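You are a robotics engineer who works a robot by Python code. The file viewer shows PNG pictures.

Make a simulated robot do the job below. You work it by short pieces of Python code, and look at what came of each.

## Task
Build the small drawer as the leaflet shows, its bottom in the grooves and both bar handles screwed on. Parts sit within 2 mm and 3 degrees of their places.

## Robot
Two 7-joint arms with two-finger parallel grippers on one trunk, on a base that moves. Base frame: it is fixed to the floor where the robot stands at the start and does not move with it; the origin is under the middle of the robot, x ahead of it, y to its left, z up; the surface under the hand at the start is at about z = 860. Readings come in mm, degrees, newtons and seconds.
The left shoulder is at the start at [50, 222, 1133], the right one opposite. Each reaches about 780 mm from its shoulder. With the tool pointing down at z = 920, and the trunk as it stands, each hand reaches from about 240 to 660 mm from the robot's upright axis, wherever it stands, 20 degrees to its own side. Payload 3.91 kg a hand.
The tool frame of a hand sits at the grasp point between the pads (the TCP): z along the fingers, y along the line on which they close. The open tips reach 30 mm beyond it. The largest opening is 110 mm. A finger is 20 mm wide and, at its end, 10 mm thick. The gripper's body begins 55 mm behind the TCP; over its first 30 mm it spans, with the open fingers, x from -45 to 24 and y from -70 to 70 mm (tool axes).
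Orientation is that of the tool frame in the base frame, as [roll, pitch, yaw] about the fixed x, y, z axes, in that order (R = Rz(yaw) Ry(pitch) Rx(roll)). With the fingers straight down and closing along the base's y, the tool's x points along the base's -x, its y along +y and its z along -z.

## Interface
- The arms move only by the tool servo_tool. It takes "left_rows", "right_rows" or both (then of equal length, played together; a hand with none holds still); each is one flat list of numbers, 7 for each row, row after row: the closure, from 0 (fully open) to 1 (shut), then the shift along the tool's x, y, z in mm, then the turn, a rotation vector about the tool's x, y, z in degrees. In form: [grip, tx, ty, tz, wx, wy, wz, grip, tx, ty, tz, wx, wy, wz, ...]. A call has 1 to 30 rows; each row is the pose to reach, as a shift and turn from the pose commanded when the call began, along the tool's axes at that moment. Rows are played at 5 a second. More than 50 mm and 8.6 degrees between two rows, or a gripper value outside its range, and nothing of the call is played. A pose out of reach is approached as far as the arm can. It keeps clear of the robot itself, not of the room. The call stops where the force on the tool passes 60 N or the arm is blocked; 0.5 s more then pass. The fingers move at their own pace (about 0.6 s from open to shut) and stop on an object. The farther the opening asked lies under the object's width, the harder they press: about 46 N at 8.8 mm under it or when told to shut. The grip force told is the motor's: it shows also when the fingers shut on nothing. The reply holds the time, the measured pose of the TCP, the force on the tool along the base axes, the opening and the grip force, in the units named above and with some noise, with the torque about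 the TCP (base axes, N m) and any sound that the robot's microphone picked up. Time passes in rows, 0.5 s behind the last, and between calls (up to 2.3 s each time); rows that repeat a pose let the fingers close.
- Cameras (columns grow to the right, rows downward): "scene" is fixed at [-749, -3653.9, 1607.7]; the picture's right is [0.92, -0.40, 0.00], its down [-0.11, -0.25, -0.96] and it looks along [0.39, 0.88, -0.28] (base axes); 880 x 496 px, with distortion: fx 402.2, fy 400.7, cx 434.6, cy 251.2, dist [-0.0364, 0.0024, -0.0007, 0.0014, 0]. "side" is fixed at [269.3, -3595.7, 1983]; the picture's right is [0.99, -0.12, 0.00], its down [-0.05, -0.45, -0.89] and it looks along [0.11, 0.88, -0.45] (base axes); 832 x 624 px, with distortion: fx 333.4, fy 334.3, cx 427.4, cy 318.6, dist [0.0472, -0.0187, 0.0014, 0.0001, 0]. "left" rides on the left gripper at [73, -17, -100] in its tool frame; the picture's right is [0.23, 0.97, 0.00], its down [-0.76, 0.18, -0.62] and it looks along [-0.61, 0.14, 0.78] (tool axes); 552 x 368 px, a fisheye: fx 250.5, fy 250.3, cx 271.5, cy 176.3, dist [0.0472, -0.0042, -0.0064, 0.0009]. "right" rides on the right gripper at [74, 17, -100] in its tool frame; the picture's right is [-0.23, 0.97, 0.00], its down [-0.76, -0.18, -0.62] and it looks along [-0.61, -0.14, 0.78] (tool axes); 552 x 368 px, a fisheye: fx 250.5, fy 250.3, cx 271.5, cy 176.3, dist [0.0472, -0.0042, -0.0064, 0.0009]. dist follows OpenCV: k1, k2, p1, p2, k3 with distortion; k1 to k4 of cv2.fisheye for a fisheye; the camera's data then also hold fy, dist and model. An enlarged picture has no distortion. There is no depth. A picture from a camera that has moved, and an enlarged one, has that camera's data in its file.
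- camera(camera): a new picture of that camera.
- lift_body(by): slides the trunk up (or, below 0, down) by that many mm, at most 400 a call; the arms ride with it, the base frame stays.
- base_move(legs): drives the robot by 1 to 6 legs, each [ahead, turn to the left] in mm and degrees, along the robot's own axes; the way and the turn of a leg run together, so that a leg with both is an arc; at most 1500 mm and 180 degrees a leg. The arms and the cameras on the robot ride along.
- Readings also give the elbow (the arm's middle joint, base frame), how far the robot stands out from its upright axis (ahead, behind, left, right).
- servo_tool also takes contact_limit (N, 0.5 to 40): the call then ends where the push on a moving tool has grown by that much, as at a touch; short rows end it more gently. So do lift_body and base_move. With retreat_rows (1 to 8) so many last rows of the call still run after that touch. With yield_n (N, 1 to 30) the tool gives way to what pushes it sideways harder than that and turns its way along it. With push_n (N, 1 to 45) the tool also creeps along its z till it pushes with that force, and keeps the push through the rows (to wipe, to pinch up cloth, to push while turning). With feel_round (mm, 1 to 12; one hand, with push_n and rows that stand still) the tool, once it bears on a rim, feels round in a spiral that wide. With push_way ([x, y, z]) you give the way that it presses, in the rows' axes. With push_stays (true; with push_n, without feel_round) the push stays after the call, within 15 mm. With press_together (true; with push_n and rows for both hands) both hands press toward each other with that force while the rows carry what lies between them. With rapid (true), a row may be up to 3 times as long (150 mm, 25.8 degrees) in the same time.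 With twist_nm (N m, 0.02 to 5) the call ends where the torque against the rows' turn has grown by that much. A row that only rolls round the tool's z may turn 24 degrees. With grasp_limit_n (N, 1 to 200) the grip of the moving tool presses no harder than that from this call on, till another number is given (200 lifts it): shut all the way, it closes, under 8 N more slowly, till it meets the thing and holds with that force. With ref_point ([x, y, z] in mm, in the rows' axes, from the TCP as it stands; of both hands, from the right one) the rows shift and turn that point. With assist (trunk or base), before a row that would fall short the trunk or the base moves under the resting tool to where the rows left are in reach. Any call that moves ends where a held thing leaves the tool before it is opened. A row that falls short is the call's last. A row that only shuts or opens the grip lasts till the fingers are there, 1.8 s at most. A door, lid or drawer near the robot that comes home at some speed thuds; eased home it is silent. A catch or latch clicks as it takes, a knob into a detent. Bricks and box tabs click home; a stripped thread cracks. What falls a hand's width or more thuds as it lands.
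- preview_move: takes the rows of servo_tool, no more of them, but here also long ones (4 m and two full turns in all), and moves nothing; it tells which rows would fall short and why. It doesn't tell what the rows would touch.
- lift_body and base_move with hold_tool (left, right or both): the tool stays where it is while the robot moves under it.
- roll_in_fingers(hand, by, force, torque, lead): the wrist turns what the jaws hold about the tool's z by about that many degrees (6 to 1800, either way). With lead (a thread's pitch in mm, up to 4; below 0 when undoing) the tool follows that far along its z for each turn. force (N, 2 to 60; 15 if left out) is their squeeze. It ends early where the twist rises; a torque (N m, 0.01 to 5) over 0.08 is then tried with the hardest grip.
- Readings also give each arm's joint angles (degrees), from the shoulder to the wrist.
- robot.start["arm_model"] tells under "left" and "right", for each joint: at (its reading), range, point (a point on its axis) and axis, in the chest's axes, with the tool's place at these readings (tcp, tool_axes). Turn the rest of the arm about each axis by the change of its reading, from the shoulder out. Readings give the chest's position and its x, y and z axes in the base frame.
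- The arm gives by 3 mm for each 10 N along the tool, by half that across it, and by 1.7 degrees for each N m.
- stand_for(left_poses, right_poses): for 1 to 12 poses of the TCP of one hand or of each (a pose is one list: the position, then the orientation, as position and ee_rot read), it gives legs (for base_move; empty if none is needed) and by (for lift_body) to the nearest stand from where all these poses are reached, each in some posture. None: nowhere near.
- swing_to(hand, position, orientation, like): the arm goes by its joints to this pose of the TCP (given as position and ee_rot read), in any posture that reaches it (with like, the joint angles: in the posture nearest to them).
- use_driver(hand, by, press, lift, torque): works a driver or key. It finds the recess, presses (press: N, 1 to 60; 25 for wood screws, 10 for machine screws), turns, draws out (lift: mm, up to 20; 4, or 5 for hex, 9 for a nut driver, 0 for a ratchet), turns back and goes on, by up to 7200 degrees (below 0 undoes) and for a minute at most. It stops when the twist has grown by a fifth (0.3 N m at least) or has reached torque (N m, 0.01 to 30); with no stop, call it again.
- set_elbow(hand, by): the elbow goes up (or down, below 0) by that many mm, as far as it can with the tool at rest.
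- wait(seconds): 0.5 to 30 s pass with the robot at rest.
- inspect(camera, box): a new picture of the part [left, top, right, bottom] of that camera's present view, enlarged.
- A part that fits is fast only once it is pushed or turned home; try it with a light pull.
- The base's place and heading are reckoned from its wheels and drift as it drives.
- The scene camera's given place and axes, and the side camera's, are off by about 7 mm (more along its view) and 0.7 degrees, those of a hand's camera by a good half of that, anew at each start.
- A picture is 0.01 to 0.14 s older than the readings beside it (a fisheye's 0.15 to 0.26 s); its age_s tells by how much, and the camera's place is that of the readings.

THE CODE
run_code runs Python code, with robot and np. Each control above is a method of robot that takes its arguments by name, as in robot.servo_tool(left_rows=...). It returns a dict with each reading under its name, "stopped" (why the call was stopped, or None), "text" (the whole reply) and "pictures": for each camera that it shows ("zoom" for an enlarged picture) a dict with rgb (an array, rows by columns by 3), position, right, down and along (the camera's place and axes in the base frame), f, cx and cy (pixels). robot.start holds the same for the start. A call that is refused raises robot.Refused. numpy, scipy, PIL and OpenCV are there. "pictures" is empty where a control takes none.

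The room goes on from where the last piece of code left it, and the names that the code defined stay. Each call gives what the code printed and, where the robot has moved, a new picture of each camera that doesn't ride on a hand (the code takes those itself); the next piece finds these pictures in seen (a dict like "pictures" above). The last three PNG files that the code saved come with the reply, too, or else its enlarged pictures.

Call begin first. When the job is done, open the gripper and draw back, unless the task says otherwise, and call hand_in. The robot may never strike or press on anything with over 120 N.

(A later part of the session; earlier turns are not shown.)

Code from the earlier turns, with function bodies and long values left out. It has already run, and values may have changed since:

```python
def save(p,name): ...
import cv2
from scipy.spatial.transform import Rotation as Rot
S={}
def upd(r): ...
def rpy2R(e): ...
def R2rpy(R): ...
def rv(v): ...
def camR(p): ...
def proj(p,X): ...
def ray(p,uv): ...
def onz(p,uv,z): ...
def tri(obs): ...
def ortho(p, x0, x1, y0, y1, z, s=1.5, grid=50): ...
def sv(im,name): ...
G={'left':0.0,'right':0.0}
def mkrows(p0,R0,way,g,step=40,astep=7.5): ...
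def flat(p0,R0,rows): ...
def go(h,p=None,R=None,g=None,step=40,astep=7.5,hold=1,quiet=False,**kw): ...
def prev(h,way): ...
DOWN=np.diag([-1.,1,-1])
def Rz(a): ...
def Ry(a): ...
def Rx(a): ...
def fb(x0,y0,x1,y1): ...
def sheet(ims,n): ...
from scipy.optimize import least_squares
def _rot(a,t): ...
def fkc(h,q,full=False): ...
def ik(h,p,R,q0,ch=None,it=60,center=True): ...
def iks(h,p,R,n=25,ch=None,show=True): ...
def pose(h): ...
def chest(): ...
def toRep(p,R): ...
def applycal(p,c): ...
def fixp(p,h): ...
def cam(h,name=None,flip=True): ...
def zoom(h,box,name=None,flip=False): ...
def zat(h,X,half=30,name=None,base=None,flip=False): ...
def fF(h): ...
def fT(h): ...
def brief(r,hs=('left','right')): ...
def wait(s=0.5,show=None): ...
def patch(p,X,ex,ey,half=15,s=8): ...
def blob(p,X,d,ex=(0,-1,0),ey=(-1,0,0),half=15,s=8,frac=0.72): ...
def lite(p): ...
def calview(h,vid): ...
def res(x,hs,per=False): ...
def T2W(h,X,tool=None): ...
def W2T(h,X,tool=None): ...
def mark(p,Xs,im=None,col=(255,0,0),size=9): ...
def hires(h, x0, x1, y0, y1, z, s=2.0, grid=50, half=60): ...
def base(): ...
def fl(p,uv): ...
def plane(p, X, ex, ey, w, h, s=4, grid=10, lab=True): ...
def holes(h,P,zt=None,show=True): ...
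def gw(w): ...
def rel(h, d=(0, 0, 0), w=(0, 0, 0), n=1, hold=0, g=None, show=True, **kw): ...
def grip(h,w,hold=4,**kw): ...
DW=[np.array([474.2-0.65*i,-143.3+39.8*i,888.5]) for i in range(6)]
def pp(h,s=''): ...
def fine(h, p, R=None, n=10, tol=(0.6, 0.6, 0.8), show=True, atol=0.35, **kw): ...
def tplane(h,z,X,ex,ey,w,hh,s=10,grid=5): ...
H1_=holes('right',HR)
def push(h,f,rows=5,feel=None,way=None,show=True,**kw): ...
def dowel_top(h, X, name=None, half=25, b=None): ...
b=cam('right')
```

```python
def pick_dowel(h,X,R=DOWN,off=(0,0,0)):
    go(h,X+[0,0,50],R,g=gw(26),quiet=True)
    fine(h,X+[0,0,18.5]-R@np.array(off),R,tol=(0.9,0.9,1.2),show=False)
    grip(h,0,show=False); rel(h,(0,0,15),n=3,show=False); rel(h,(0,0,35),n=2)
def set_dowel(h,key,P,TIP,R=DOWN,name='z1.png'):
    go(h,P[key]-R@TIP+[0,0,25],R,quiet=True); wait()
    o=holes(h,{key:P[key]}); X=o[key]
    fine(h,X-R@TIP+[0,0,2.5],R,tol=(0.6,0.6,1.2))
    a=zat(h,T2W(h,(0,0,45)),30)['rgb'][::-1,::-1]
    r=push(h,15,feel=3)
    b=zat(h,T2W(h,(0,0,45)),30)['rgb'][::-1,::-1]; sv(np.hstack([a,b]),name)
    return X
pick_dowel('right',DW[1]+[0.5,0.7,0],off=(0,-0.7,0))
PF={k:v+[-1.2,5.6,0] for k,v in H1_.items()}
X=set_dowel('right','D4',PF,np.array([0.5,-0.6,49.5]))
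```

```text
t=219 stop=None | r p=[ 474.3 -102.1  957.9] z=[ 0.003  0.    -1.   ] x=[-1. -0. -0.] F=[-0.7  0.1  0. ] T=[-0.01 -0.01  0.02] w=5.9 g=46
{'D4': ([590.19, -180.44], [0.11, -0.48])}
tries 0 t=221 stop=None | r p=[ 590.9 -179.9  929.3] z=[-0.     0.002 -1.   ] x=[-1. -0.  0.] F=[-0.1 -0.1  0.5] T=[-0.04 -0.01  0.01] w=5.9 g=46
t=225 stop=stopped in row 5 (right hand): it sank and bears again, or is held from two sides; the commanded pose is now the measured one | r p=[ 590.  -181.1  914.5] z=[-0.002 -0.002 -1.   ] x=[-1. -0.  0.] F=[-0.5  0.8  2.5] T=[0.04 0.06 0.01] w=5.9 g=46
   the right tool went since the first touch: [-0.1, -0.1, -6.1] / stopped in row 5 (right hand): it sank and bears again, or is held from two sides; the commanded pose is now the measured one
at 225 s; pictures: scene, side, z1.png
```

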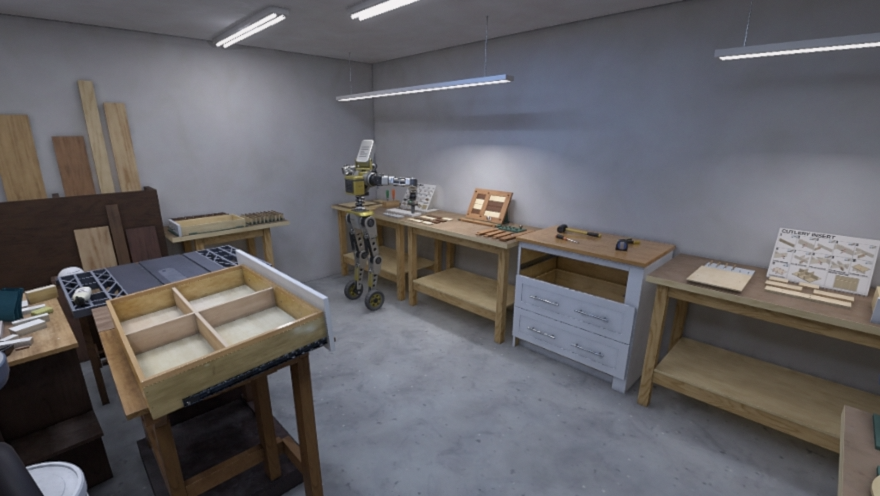

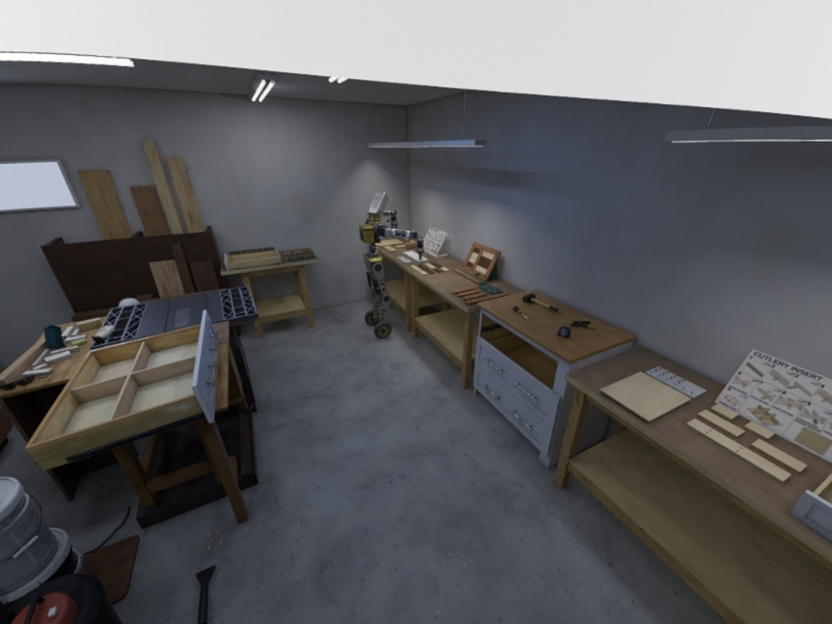

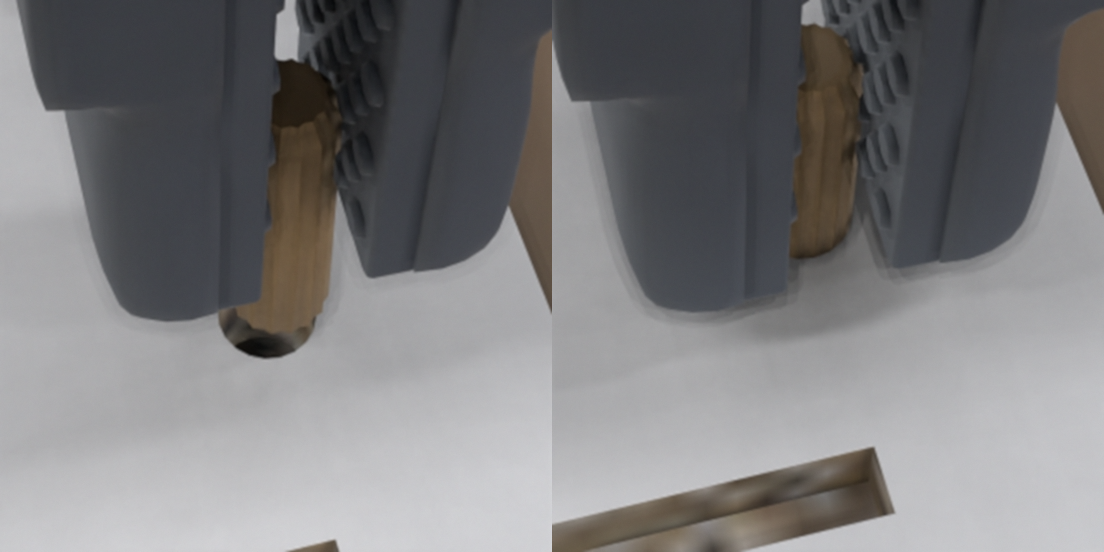

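```python
def press_top(h,X,R=DOWN,fs=(12,30),zt=None):
    # X: top of the thing; shut fingers press on it
    go(h,X+[0,0,30+12],R,g=1.0,hold=4,quiet=True)
    fine(h,X+[0,0,30+6],R,tol=(1.2,1.2,2),show=False)
    rel(h,(0,0,-14),n=6,contact_limit=3,show=False)
    for f in fs: push(h,f,rows=8)
    rel(h,(0,0,35),n=2,hold=1,show=False)
grip('right',26,show=False); rel('right',(0,0,35),n=2,hold=1)
press_top('right',np.array([590.2,-180.6,897]),fs=(10,25,35,10))
go('right',(600,-178,965),DOWN,g=gw(70),quiet=True); wait()
PF2=holes('right',{k:PF[k] for k in('H2','H3','H4')})
go('right',(610,-130,950),Rz(-80)@Ry(-20)@DOWN,quiet=True); wait()
C1=zat('right',(608,-180,885),45,'z1.png',flip=True)
sv(plane(C1,(608,-180,886.6),(-1,0,0),(0,0,-1),80,50,10,5),'z2.png')
```

```text
t=228 stop=None | r p=[ 591.4 -180.3  951.6] z=[-0.003 -0.002 -1.   ] x=[-1. -0.  0.] F=[-0.1  0.  -0.7] T=[-0.01 -0.01  0.01] w=26.0 g=0
t=232 stop=stopped in row 4 (right hand): the force on the tool changed by as much as was asked; the commanded pose now lies on the row's line, as far along as the tool got | r p=[ 592.  -181.1  929.6] z=[-0.002 -0.002 -1.   ] x=[-1.   -0.01  0.  ] F=[-0.4  0.1  0.8] T=[-0.   -0.01 -0.01] w=0.0 g=34
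   stopped in row 4 (right hand): the force on the tool changed by as much as was asked; the commanded pose now lies on the row's line, as far along as the tool got
t=234 stop=None | r p=[ 591.  -180.   927.9] z=[ 0.003 -0.003 -1.   ] x=[-1. -0. -0.] F=[-2.4  0.  10.4] T=[-0.02  0.05 -0.05] w=0.0 g=34
t=236 stop=None | r p=[ 591.8 -180.2  925.6] z=[ 0.009 -0.003 -1.   ] x=[-1.   -0.   -0.01] F=[-2.7 -4.2 24. ] T=[-0.1   0.05  0.  ] w=0.0 g=35
t=238 stop=None | r p=[ 591.8 -180.1  925.5] z=[ 0.014  0.    -1.   ] x=[-1.   -0.01 -0.01] F=[-5.5 -2.3 35.5] T=[-0.1   0.09 -0.04] w=0.0 g=34
t=239 stop=None | r p=[ 591.9 -182.3  925.8] z=[ 0.003 -0.002 -1.   ] x=[-1. -0. -0.] F=[-0.4 -1.3  9.5] T=[-0.02 -0.02  0.03] w=0.0 g=34
{'H2': ([618.43, 49.33], [3.91, 1.78]), 'H3': ([621.28, -38.76], [4.6, 2.09])}
at 244 s; pictures: scene, side, z1.png, z2.png
```

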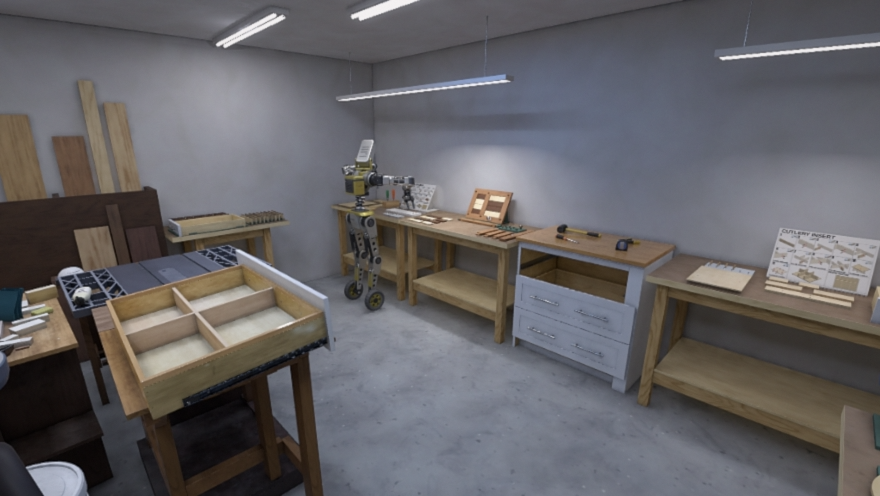

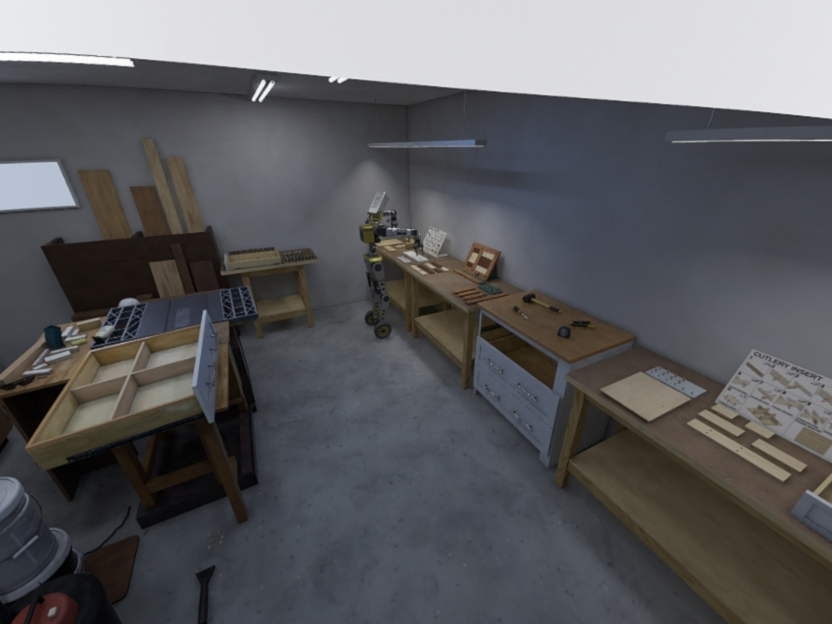

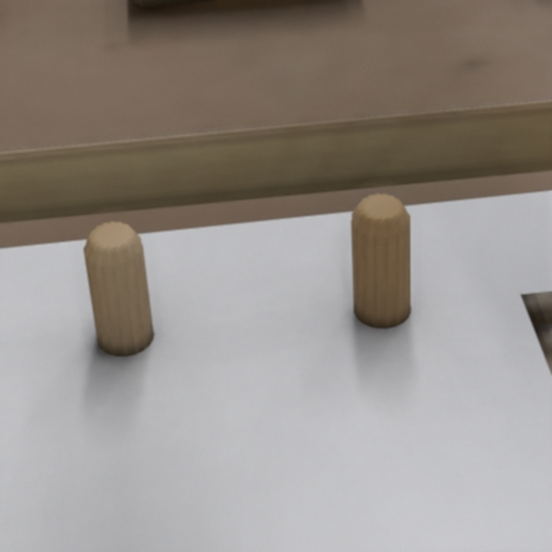

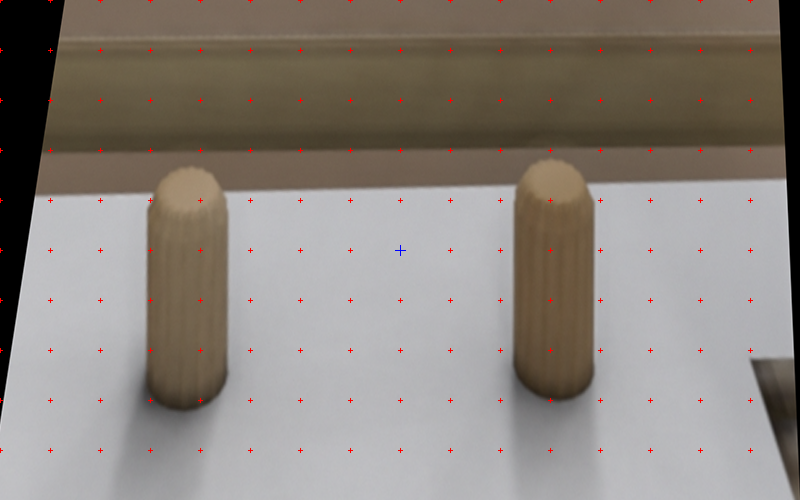

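```python
go('right',(560,-250,1050),DOWN,quiet=True)
go('left',(470,430,1030),Rz(90)@DOWN); wait()
sv(hires('left',400,540,320,620,873.5,4,grid=20,half=50),'o1.png')
go('left',(470,640,960),Rz(-75)@Ry(-15)@DOWN); wait()
E1=zat('left',(468,586,866),50,'z1.png',flip=True)
```

```text
t=250 stop=None | l p=[ 471.4  428.4 1030.7] z=[-0.002  0.    -1.   ] x=[-0. -1. -0.] F=[-0.3  0.2  0.4] T=[-0.03  0.01 -0.02] w=110.1 g=0
t=256 stop=None | l p=[469.1 641.1 959.4] z=[ 0.072 -0.256 -0.964] x=[-0.25  0.93 -0.27] F=[ 0.4  0.8 -0.1] T=[ 0.01 -0.    0.03] w=110.1 g=0
at 257 s; pictures: scene, side, o1.png, z1.png
```

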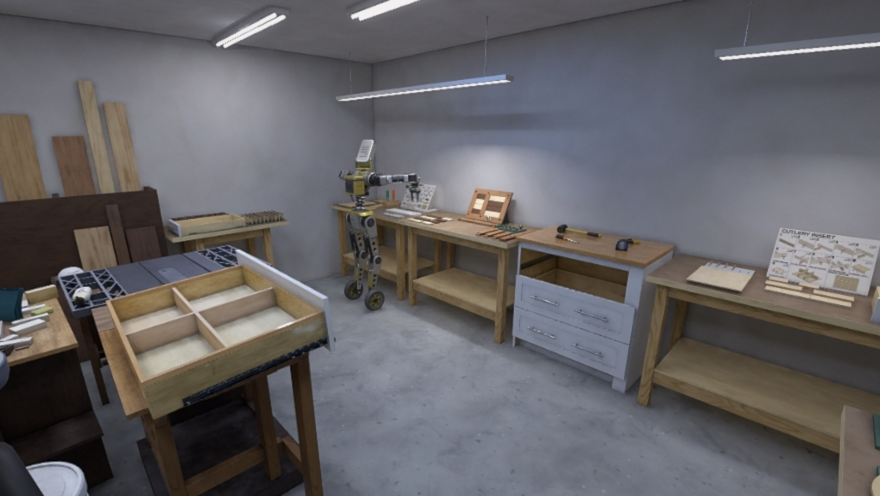

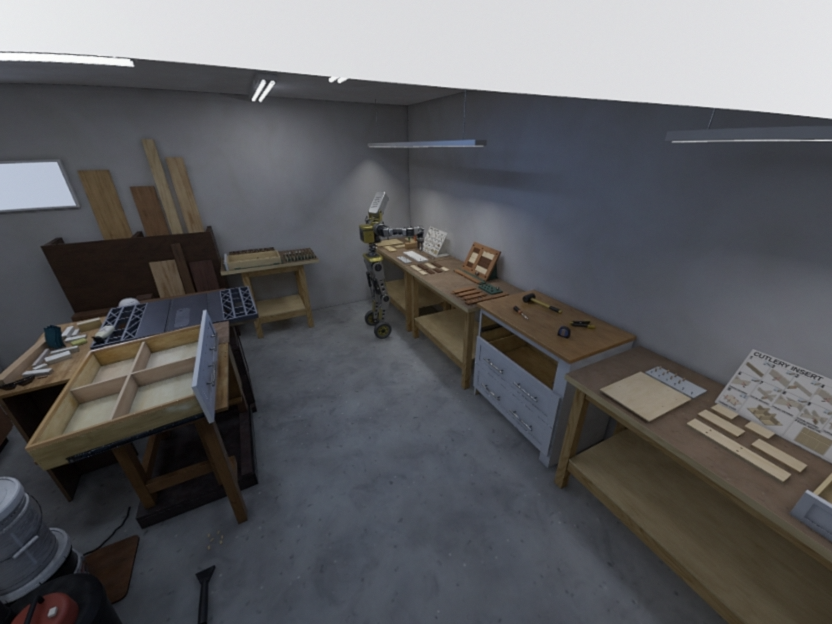

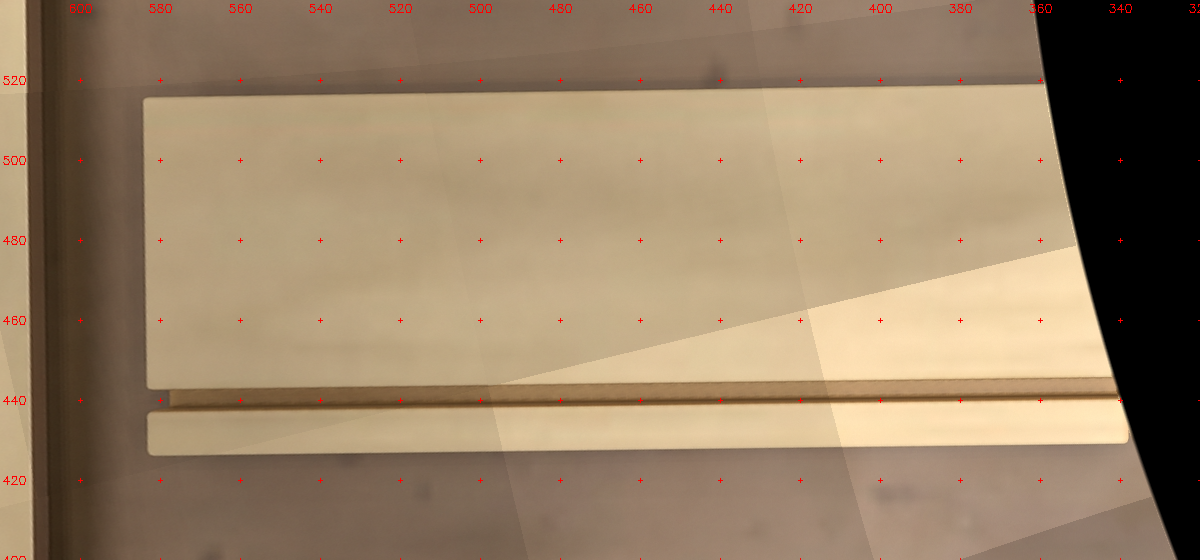

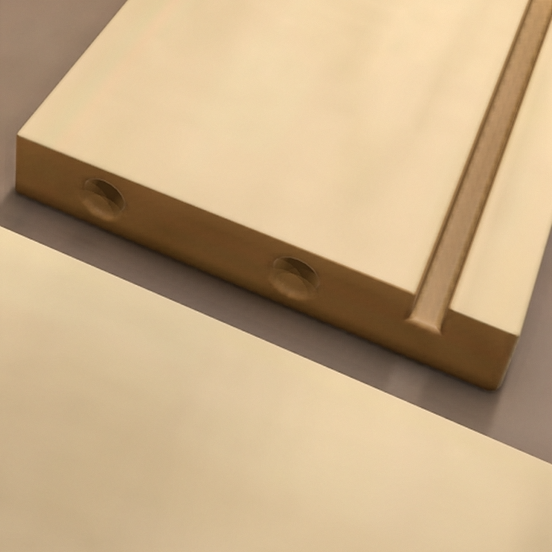

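```python
c1=onz(*fl(E1,(17,135)),873.5); c2=onz(*fl(E1,(518,336)),873.5); print(c1,c2,np.linalg.norm(c1-c2))
e=(c2-c1)/np.linalg.norm(c2-c1)
sv(plane(E1,(c1+c2)/2-[0,0,7.5],e,(0,0,-1),100,30,10,5),'z1.png')
go('left',(470,520,1000),Rz(0)@DOWN,quiet=True)
Rg=Rz(90.8)@DOWN
go('left',(472.5,455,960),Rg); wait()
cam('left','l.png');
```

```text
[514.59 588.94 873.5 ] [425.64 587.37 873.5 ] 88.9633006722793
t=263 stop=None | l p=[472.7 456.  962.2] z=[ 0.002 -0.007 -1.   ] x=[ 0.01 -1.    0.01] F=[-0.5 -0.3 -0.2] T=[0.02 0.   0.  ] w=110.1 g=0
at 263 s; pictures: scene, side, z1.png, l.png
```

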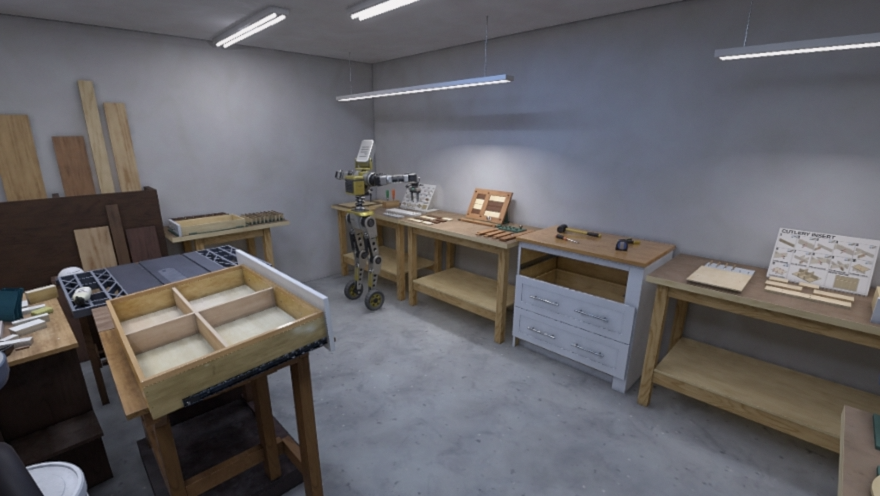

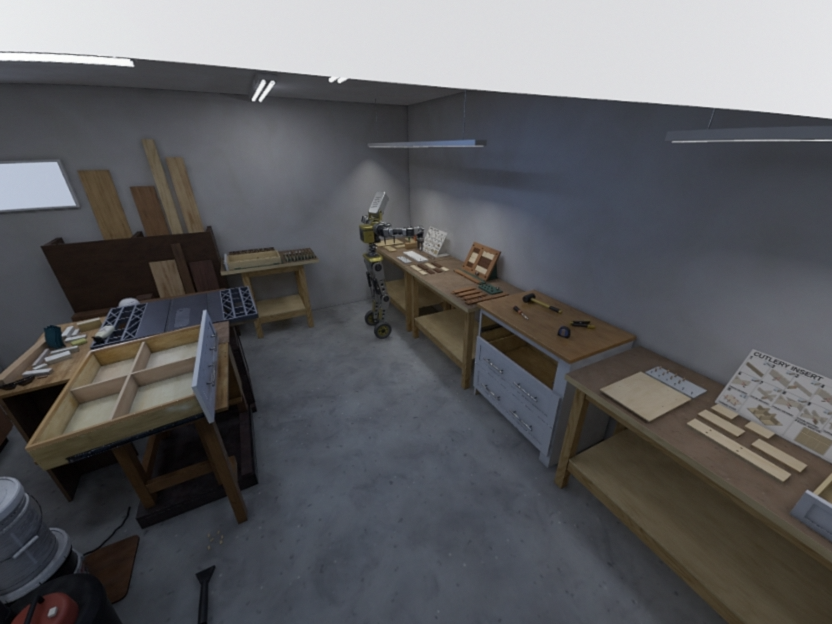

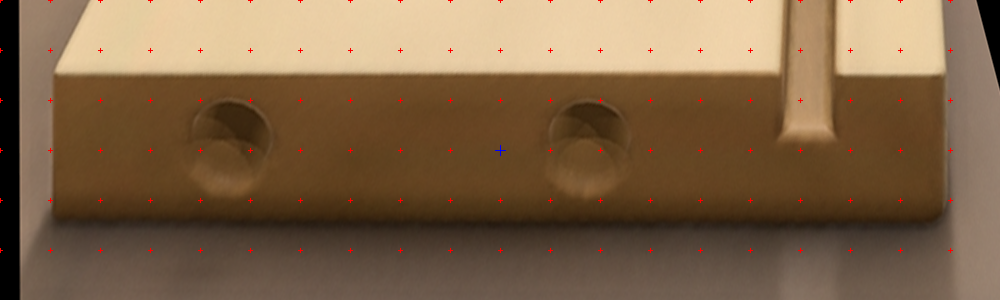

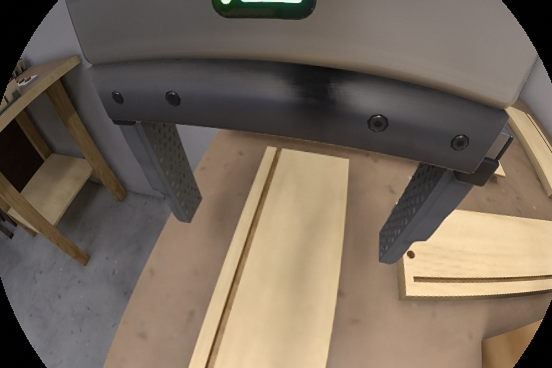

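```python
fine('left',(472.3,458,905),Rg,tol=(1.2,2,2))
rel('left',(0,0,-18),n=9,contact_limit=3)
zc=pose('left')[0][2]
rel('left',(0,0,1.5),hold=1)
grip('left',70,hold=5)
rel('left',(0,0,20),n=3,hold=3); rel('left',(0,0,60),n=3,hold=3)
cam('left','l.png');
```

```text
tries 1 t=265 stop=None | l p=[472.5 458.8 905.7] z=[-0.002 -0.    -1.   ] x=[ 0.01 -1.    0.  ] F=[-0.2  0.9  1.6] T=[-0.01  0.12 -0.06] w=110.1 g=0
t=266 stop=stopped in row 2 (left hand): the force on the tool changed by as much as was asked; the commanded pose now lies on the row's line, as far along as the tool got | l p=[472.2 457.3 906.1] z=[ 0.  0. -1.] x=[ 0.01 -1.    0.  ] F=[-0.4  0.8  0.2] T=[-0.01  0.   -0.01] w=110.1 g=0
   stopped in row 2 (left hand): the force on the tool changed by as much as was asked; the commanded pose now lies on the row's line, as far along as the tool got
t=267 stop=None | l p=[472.9 458.6 909.7] z=[ 0.003  0.002 -1.   ] x=[ 0.01 -1.   -0.  ] F=[-0.3 -0.6 -0.1] T=[ 0.03 -0.   -0.01] w=110.1 g=0
t=268 stop=None | l p=[473.  458.7 909.4] z=[ 0.005 -0.005 -1.   ] x=[ 0.01 -1.    0.01] F=[ 0.8 -0.3 -0.7] T=[ 0.01 -0.01  0.  ] w=70.0 g=0
t=270 stop=None | l p=[474.1 456.6 929.3] z=[ 0.005 -0.005 -1.   ] x=[ 0.01 -1.    0.01] F=[0.5 0.6 0.3] T=[ 0.02 -0.01  0.01] w=70.0 g=0
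t=271 stop=None | l p=[471.5 456.9 990.4] z=[ 0.005 -0.005 -1.   ] x=[ 0.01 -1.    0.01] F=[-0.1  0.1 -0.4] T=[-0.01 -0.01  0.  ] w=70.0 g=0
at 271 s; pictures: scene, side, l.png
```

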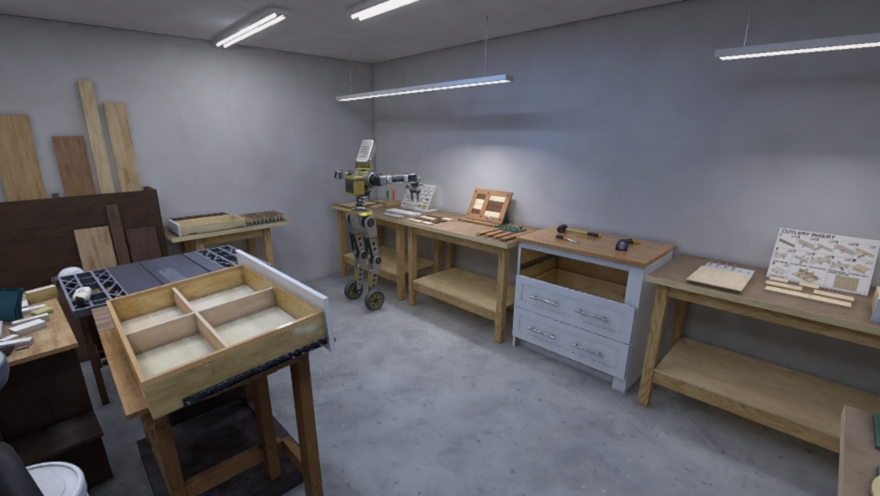

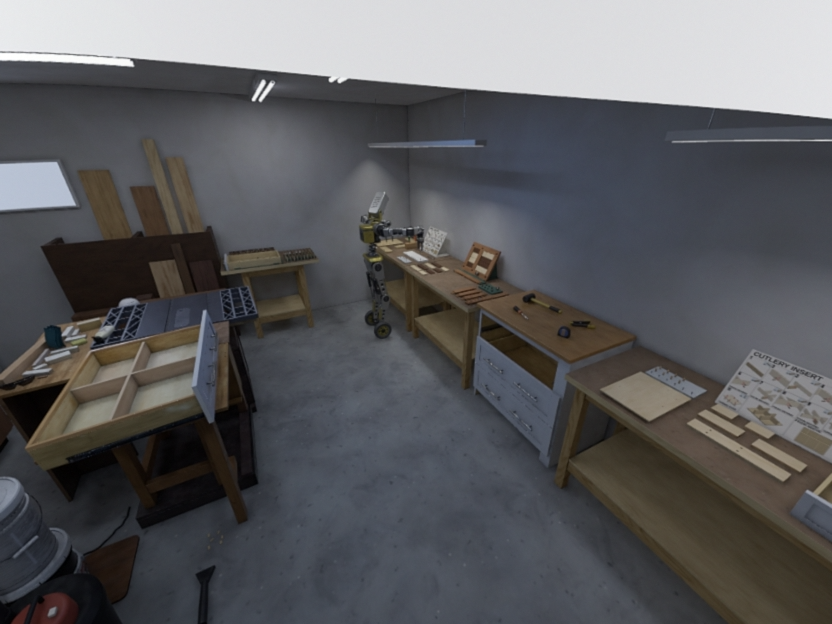

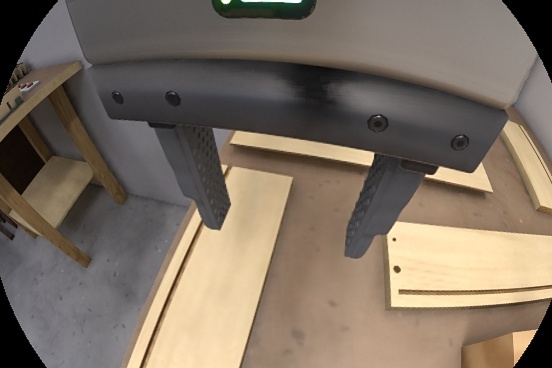

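```python
grip('left',110,show=False); go('left',(470,430,1030),Rz(90)@DOWN); wait()
sv(hires('left',340,600,320,640,874.5,3,grid=20,half=60),'o1.png')
zoom('side',[368,232,418,262],'z1.png');
```

```text
t=273 stop=None | l p=[ 469.4  430.  1028.6] z=[ 0.002  0.002 -1.   ] x=[ 0. -1. -0.] F=[-0.   0.5 -0.9] T=[ 0.01 -0.04 -0.01] w=110.1 g=0
at 274 s; pictures: scene, side, o1.png, z1.png
```

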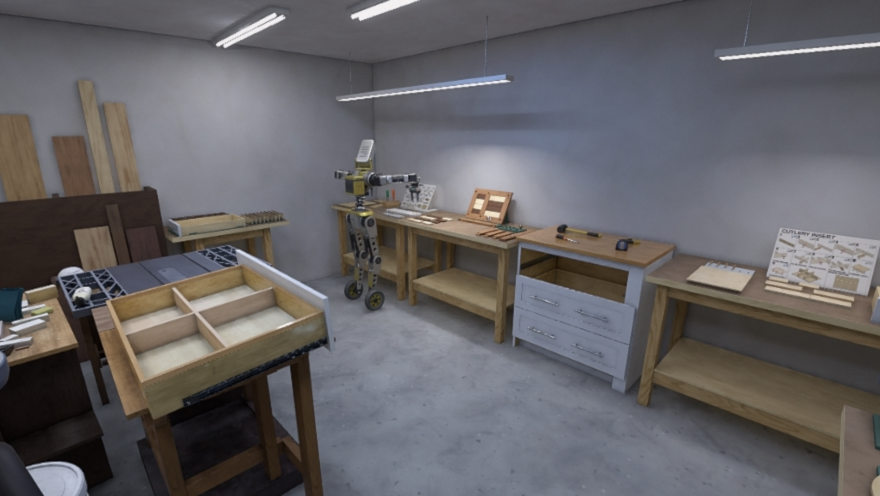

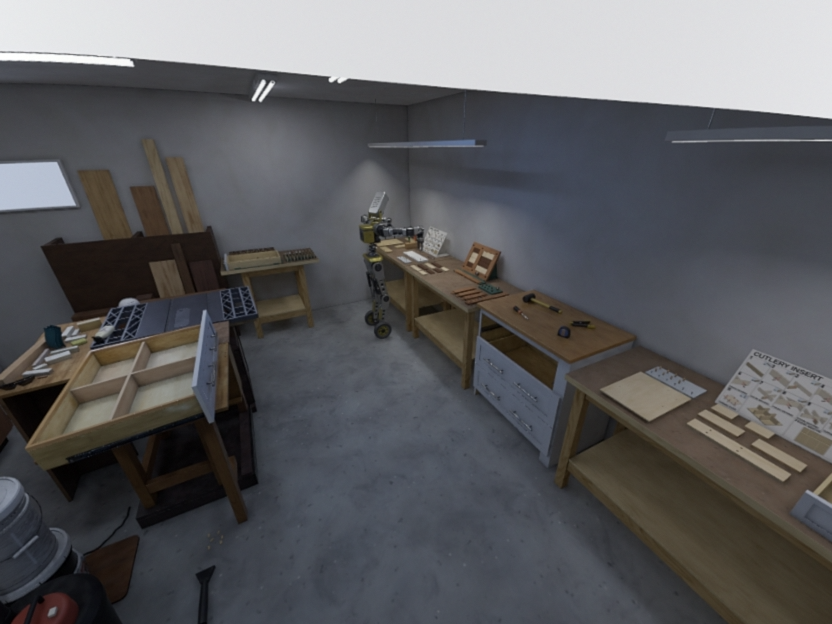

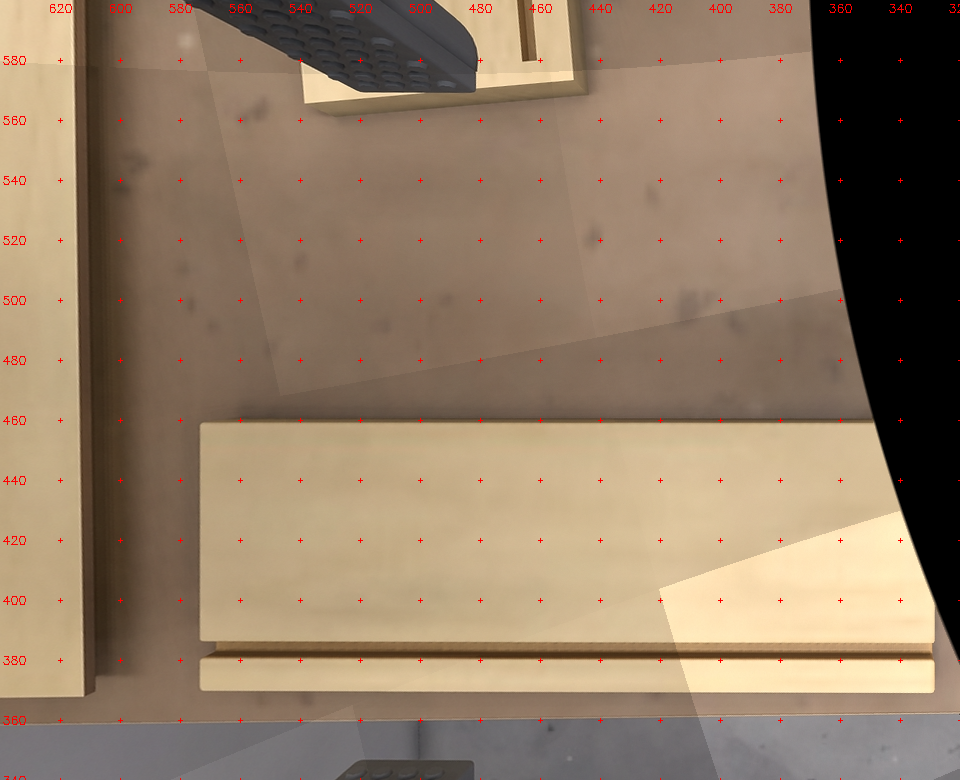

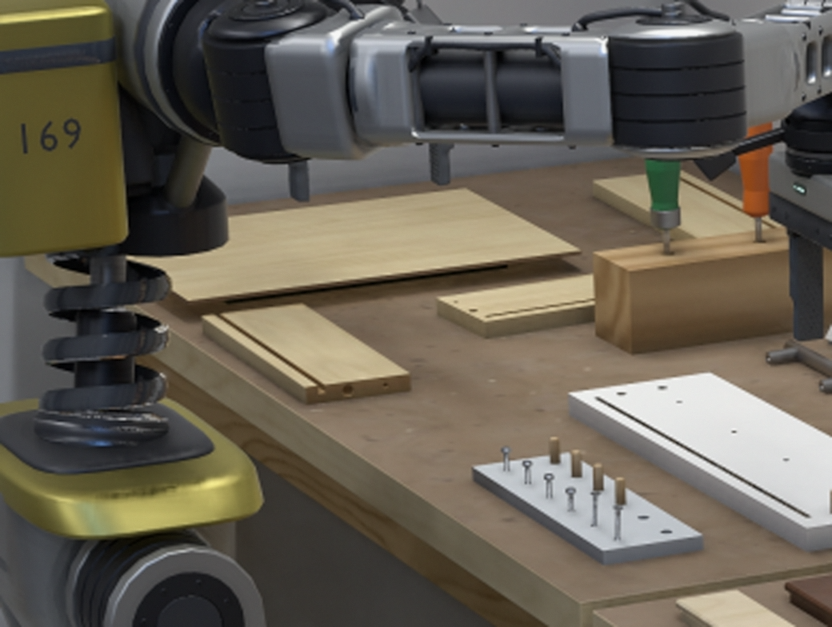

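```python
Rg=Rz(90.0)@DOWN
go('left',(414.6,449,960),Rg,quiet=True)
fine('left',(414.6,449,915),Rg,tol=(1.2,2,2)); 
p=cam('left'); sv(mark(p,[(459.5,573,874.5),(370,573,874.5),(459.5,450,874.5),(370,450,874.5)])[::-1,::-1].copy(),'l.png')
```

```text
tries 0 t=276 stop=None | l p=[414.  450.8 915.5] z=[-0.     0.002 -1.   ] x=[ 0. -1. -0.] F=[ 0.2 -0.1 -0.5] T=[-0.03 -0.02 -0.01] w=110.1 g=0
at 276 s; pictures: scene, side, l.png
```

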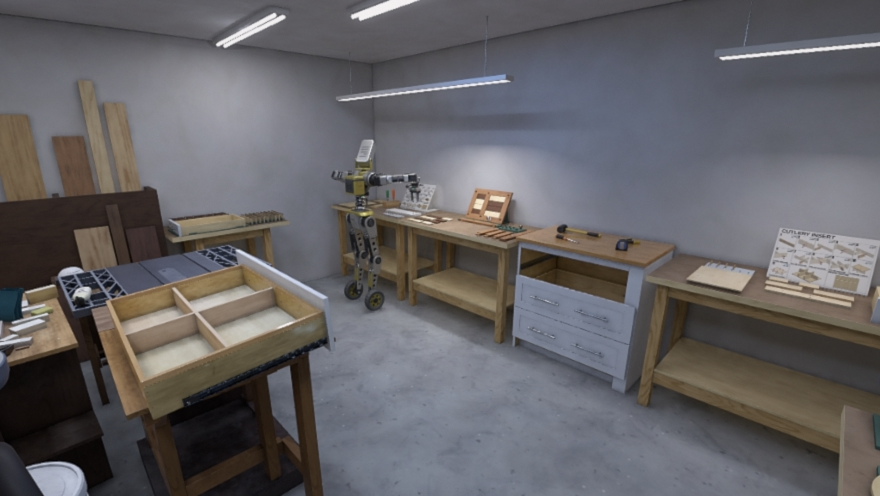

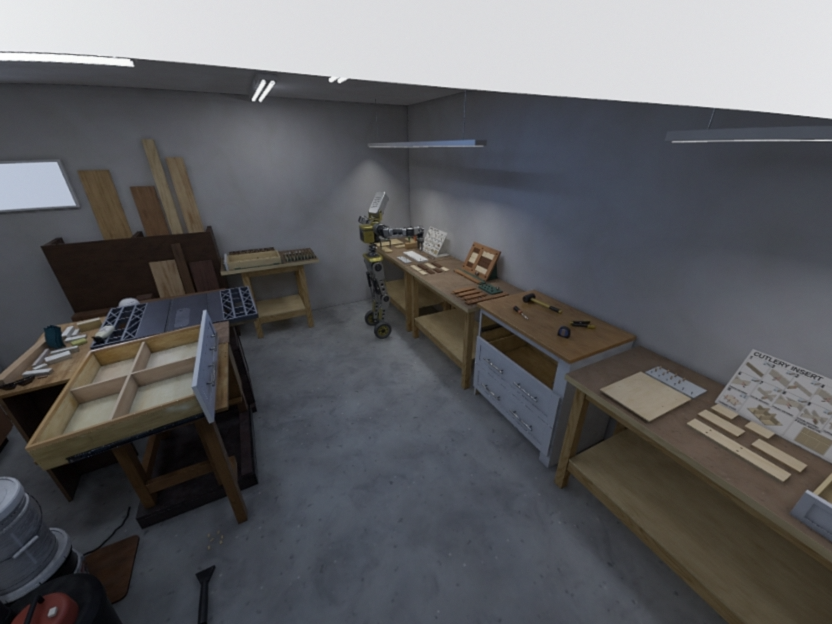

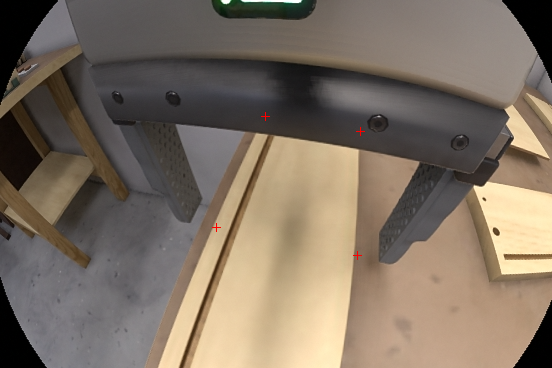

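```python
rel('left',(-1,0,-30),n=12,contact_limit=3)
zc=pose('left')[0][2]
if zc<895:
    rel('left',(0,0,1.2),hold=1)
    grip('left',70,hold=5); GP1=pose('left')
    rel('left',(0,0,20),n=3,hold=3); rel('left',(30,0,60),n=3,hold=3)
cam('left','l.png');
```

```text
t=279 stop=stopped in row 12 (left hand): the force on the tool changed by as much as was asked; the commanded pose now lies on the row's line, as far along as the tool got | l p=[414.2 449.8 891. ] z=[-0.     0.002 -1.   ] x=[ 0. -1. -0.] F=[-0.1  0.3 -0.4] T=[-0.01  0.04  0.  ] w=110.1 g=0
   stopped in row 12 (left hand): the force on the tool changed by as much as was asked; the commanded pose now lies on the row's line, as far along as the tool got
t=279 stop=None | l p=[414.4 451.3 895.1] z=[ 0.002  0.002 -1.   ] x=[ 0. -1. -0.] F=[-0.7 -1.3  0.2] T=[ 0.    0.   -0.02] w=110.1 g=0
t=281 stop=None | l p=[414.8 451.1 895.2] z=[-0.003 -0.005 -1.   ] x=[ 0.   -1.    0.01] F=[-0.3 -0.8  0.1] T=[-0.04  0.04  0.03] w=89.6 g=46
t=282 stop=None | l p=[414.9 452.2 914.1] z=[-0.002 -0.005 -1.   ] x=[ 0.   -1.    0.01] F=[ 0.7  0.1 -3.1] T=[-0.02  0.01  0.03] w=89.6 g=46
t=283 stop=None | l p=[445.1 453.  975.5] z=[-0.002 -0.005 -1.   ] x=[ 0.   -1.    0.01] F=[-0.4  0.3 -1.6] T=[0.05 0.02 0.02] w=89.6 g=46
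at 283 s; pictures: scene, side, l.png
```

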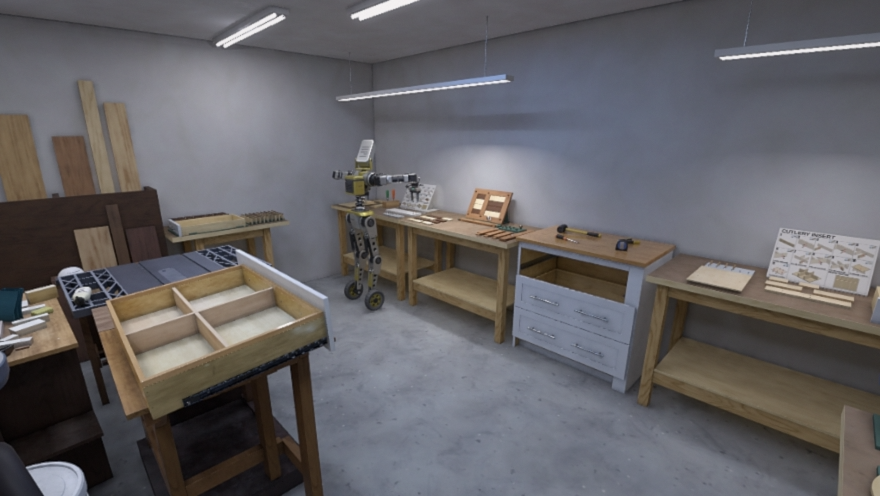

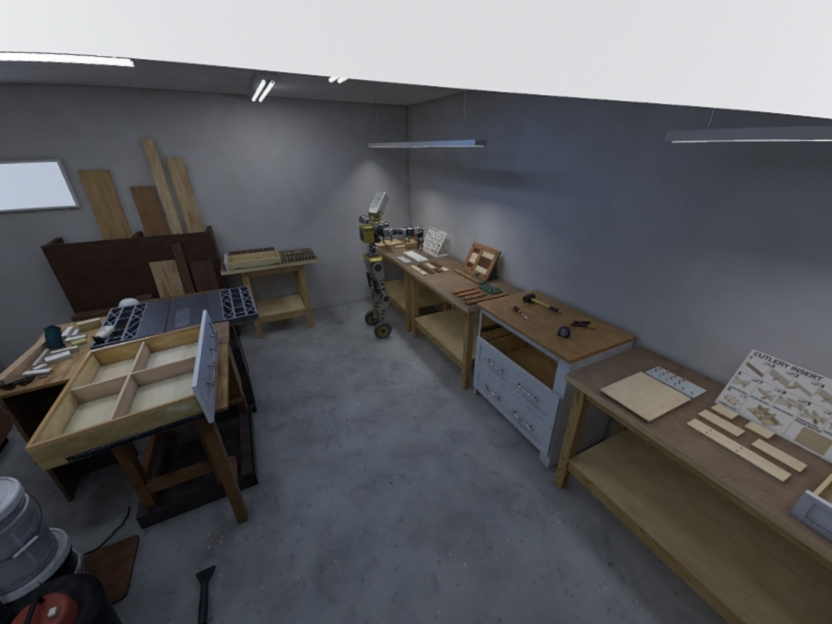

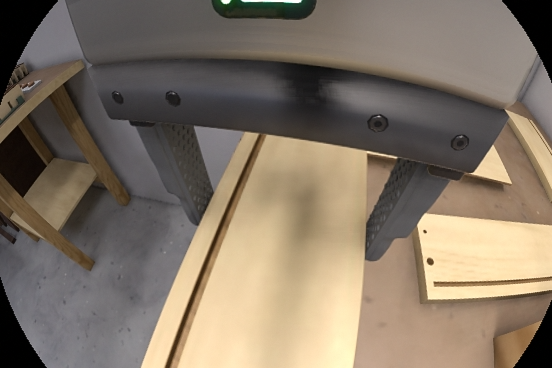

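```python
from scipy.ndimage import map_coordinates
def box_edges(lo,hi):
    E=[]
    for a in range(3):
        b,c=[i for i in range(3) if i!=a]
        for sb in(0,1):
            for sc in(0,1):
                p=np.zeros(3);q=np.zeros(3); p[a]=lo[a];q[a]=hi[a]
                p[b]=q[b]=(lo,hi)[sb][b]; p[c]=q[c]=(lo,hi)[sc][c]
                n1=np.zeros(3);n1[b]=2*sb-1;n2=np.zeros(3);n2[c]=2*sc-1
                E.append((p,q,n1,n2))
    return E
def circ_edges(c,n,r,N=16):
    c=np.array(c,float);n=np.array(n,float); a=np.cross(n,[1,0.3,0.2]);a/=np.linalg.norm(a);b=np.cross(n,a)
    P=[c+r/np.cos(np.pi/N/1.4)*(a*np.cos(t)+b*np.sin(t)) for t in np.linspace(0,2*np.pi,N+1)]
    return [(P[i],P[i+1],n,n) for i in range(N)]
def Tm(T,X): return np.array(X,float)@T[1].T+T[0]
def Ti(T,X): return (np.array(X,float)-T[0])@T[1]
def Tmul(A,B): return (A[1]@B[0]+A[0],A[1]@B[1])
def Tinv(A): return (-A[1].T@A[0],A[1].T)
def hitbox(o,X,T,lo,hi,eps=0.6):
    o=Ti(T,o);X=Ti(T,X);d=X-o; d=np.where(np.abs(d)<1e-9,1e-9,d)
    t0=(np.array(lo)+eps-o)/d;t1=(np.array(hi)-eps-o)/d
    a=np.minimum(t0,t1).max(1);b=np.maximum(t0,t1).min(1)
    return (a<b)&(a<1)&(b>0)
def gripocc(h,tool=None,w=None):
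    T=tool or pose(h); w=(S[h+'_gripper_width'] if w is None else w)/2
    return [(T,(-13,w-2,-60),(13,w+20,33)),(T,(-13,-w-20,-60),(13,-w+2,33)),(T,(-48,-74,-190),(27,74,-52))]
def samples(E,T,p,occ,sp=4):
    out=[]; o=Ti(T,p['position']); H,W=p['rgb'].shape[:2]
    for j,(a,b,n1,n2) in enumerate(E):
        m=(a+b)/2; v=o-m; v/=np.linalg.norm(v)
        if max(n1@v,n2@v)<0.08: continue
        L=np.linalg.norm(b-a); n=max(1,int(L/sp))
        for t in (np.arange(n)+.5)/n: out.append((j,t))
    if not out: return []
    X=Tm(T,[E[j][0]+(E[j][1]-E[j][0])*t for j,t in out]); uv=proj(p,X)
    ok=(uv[:,0]>6)&(uv[:,0]<W-7)&(uv[:,1]>6)&(uv[:,1]<H-7)&(((X-p['position'])@p['along'])>10)
    for To,lo,hi in list(occ)+p.get('occ',[]): ok&=~hitbox(p['position'],X,To,lo,hi)
    return [s for s,k in zip(out,ok) if k]
def fit(model,T0,pics,d0=(),wins=(4,2,1),prior=(5,3),free=(1,1,1,1,1,1),occ=(),sp=3,name=None,thr=2.0,dprior=3,show=True,piv=None):
    d0=np.array(d0,float); x=np.zeros(6+len(d0)); fr=np.array(free,float); piv=T0[0] if piv is None else np.array(piv,float)
    def TT(x):
        dR=rv(x[3:6]*fr[3:]); return (dR@(T0[0]-piv)+piv+x[:3]*fr[:3],dR@T0[1])
    for win in wins:
        T=TT(x); E=model(d0+x[6:]); M=[]
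        for p in pics:
            if 'g' not in p: p['g']=cv2.GaussianBlur(p['rgb'].astype(np.float32),(0,0),1.0)
            sm=samples(E,T,p,occ,sp)
            if not sm: M.append(None); continue
            J=np.array([s[0] for s in sm]); t=np.array([s[1] for s in sm])[:,None]
            A=np.array([e[0] for e in E])[J];B=np.array([e[1] for e in E])[J]; X=Tm(T,A+(B-A)*t); D=(B-A)@T[1].T; D/=np.linalg.norm(D,axis=1)[:,None]
            uv=proj(p,X); tv=proj(p,X+D*0.5)-uv; tv/=np.linalg.norm(tv,axis=1)[:,None]+1e-9; nv=np.stack([-tv[:,1],tv[:,0]],1)
            sc=p['f']/((X-p['position'])@p['along']); K=int(np.ceil(win*sc.max()))+2; ks=np.arange(-K,K+1)
            prof=0
            for o in(-2,0,2):
                Q=uv[:,None,:]+ks[None,:,None]*nv[:,None,:]+o*tv[:,None,:]
                prof=prof+np.stack([map_coordinates(p['g'][...,c],[Q[...,1],Q[...,0]],order=1,mode='nearest') for c in range(3)],-1)/3
            gr=np.linalg.norm(np.gradient(prof,axis=1),axis=2)/1.73
            w=gr*np.exp(-0.5*(ks[None]/(win*sc[:,None]))**2)*(np.abs(ks)[None]<=win*sc[:,None]+1); w[:,0]=w[:,-1]=0; i=w.argmax(1); i=np.clip(i,1,2*K-1); r_=np.arange(len(i))
            g0,g1,g2=gr[r_,i-1],gr[r_,i],gr[r_,i+1]; off=np.clip(0.5*(g0-g2)/np.minimum(g0-2*g1+g2,-1e-6),-1,1); ok=(g1>thr)&(g1>=0.9*np.maximum(g0,g2))
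            M.append((J[ok],t[ok],(uv+(ks[i]+off)[:,None]*nv)[ok],nv[ok],sc[ok]))
        def rs(x,pr=True):
            T=TT(x);E=model(d0+x[6:]);A=np.array([e[0] for e in E]);B=np.array([e[1] for e in E]);o=[]
            for p,m in zip(pics,M):
                if m is None or not len(m[0]): continue
                J,t,q,nv,sc=m; o.append(((proj(p,Tm(T,A[J]+(B[J]-A[J])*t))-q)*nv).sum(1)/sc)
            if pr: o+=[x[:3]/prior[0]*.3,x[3:6]/prior[1]*.3,x[6:]/dprior*.3]
            return np.concatenate(o)
        x=least_squares(rs,x,loss='cauchy',f_scale=max(0.2,win/5),x_scale=1.0).x
    T=TT(x); r=rs(x,False)
    if show: print('fit n=%d med=%.2f in0.4=%.0f%%'%(len(r),np.median(np.abs(r)),100*np.mean(np.abs(r)<0.4)),'dx',np.round(x[:3]*fr[:3],2),'dw',np.round(x[3:6]*fr[3:],2),'dims',d0+x[6:])
    if name:
        ims=[]; E=model(d0+x[6:])
        for p,m in zip(pics,M):
            im=p['rgb'].copy(); sm=samples(E,T,p,occ,sp)
            if sm:
                for u,v in proj(p,Tm(T,[E[j][0]+(E[j][1]-E[j][0])*t for j,t in sm])): cv2.circle(im,(int(round(u)),int(round(v))),1,(255,0,0),-1)
            im=im[::-1,::-1] if p['h'] in G else im
            ims.append(cv2.resize(im,(552,552)) if im.shape[:2]!=(552,552) else im)
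        sv(sheet(ims,min(3,len(ims))),name)
    return (T,d0+x[6:]) if len(d0) else T
def shots(h,Xs,half=45):
    b=cam(h); out=[]
    for X in Xs:
        z=zat(h,X,half,base=b); z['occ']=gripocc(h); out.append(z)
    return out
def showT(T,R0=np.eye(3)): print('T',np.round(T[0],2),np.round(np.degrees(Rot.from_matrix(T[1]@R0.T).as_rotvec()),2))
# front: x up, y left, z to the rear; origin mid lower edge of the inner face
def m_front(d):
    Hf,Lf,hx,h1,h2,dx1,dx2,dy=d
    E=box_edges((0,-Lf/2,-18),(Hf,Lf/2,0))
    for y in(-h2,-h1,h1,h2): E+=circ_edges((hx,y,0),(0,0,1),2.35,10)
    for x in(dx1,dx2): E+=circ_edges((x,dy,0),(0,0,1),4,12)
    return E
go('right',(580,-30,1060),DOWN,g=0,quiet=True); wait()
TF=(np.array([553,5,876.6]),Rz(1.6))
PI=shots('right',Tm(TF,[(64,-160,0),(64,-50,0),(64,60,0),(64,170,0)]),60)
TF,DF=fit(m_front,TF,PI,d0=(126,411,66.5,44,140,36.5,72,182.8),free=(1,1,0,0,0,1),wins=(6,3,1.5,0.8),name='f.png'); showT(TF)
```

```text
fit n=584 med=0.11 in0.4=78% dx [-0.49  0.5   0.  ] dw [0.   0.   0.18] dims [124.54 409.81  65.44  44.33 139.81  35.28  71.42 182.13]
T [552.51   5.5  876.6 ] [0.   0.   1.78]
at 286 s; pictures: scene, side, f.png
```

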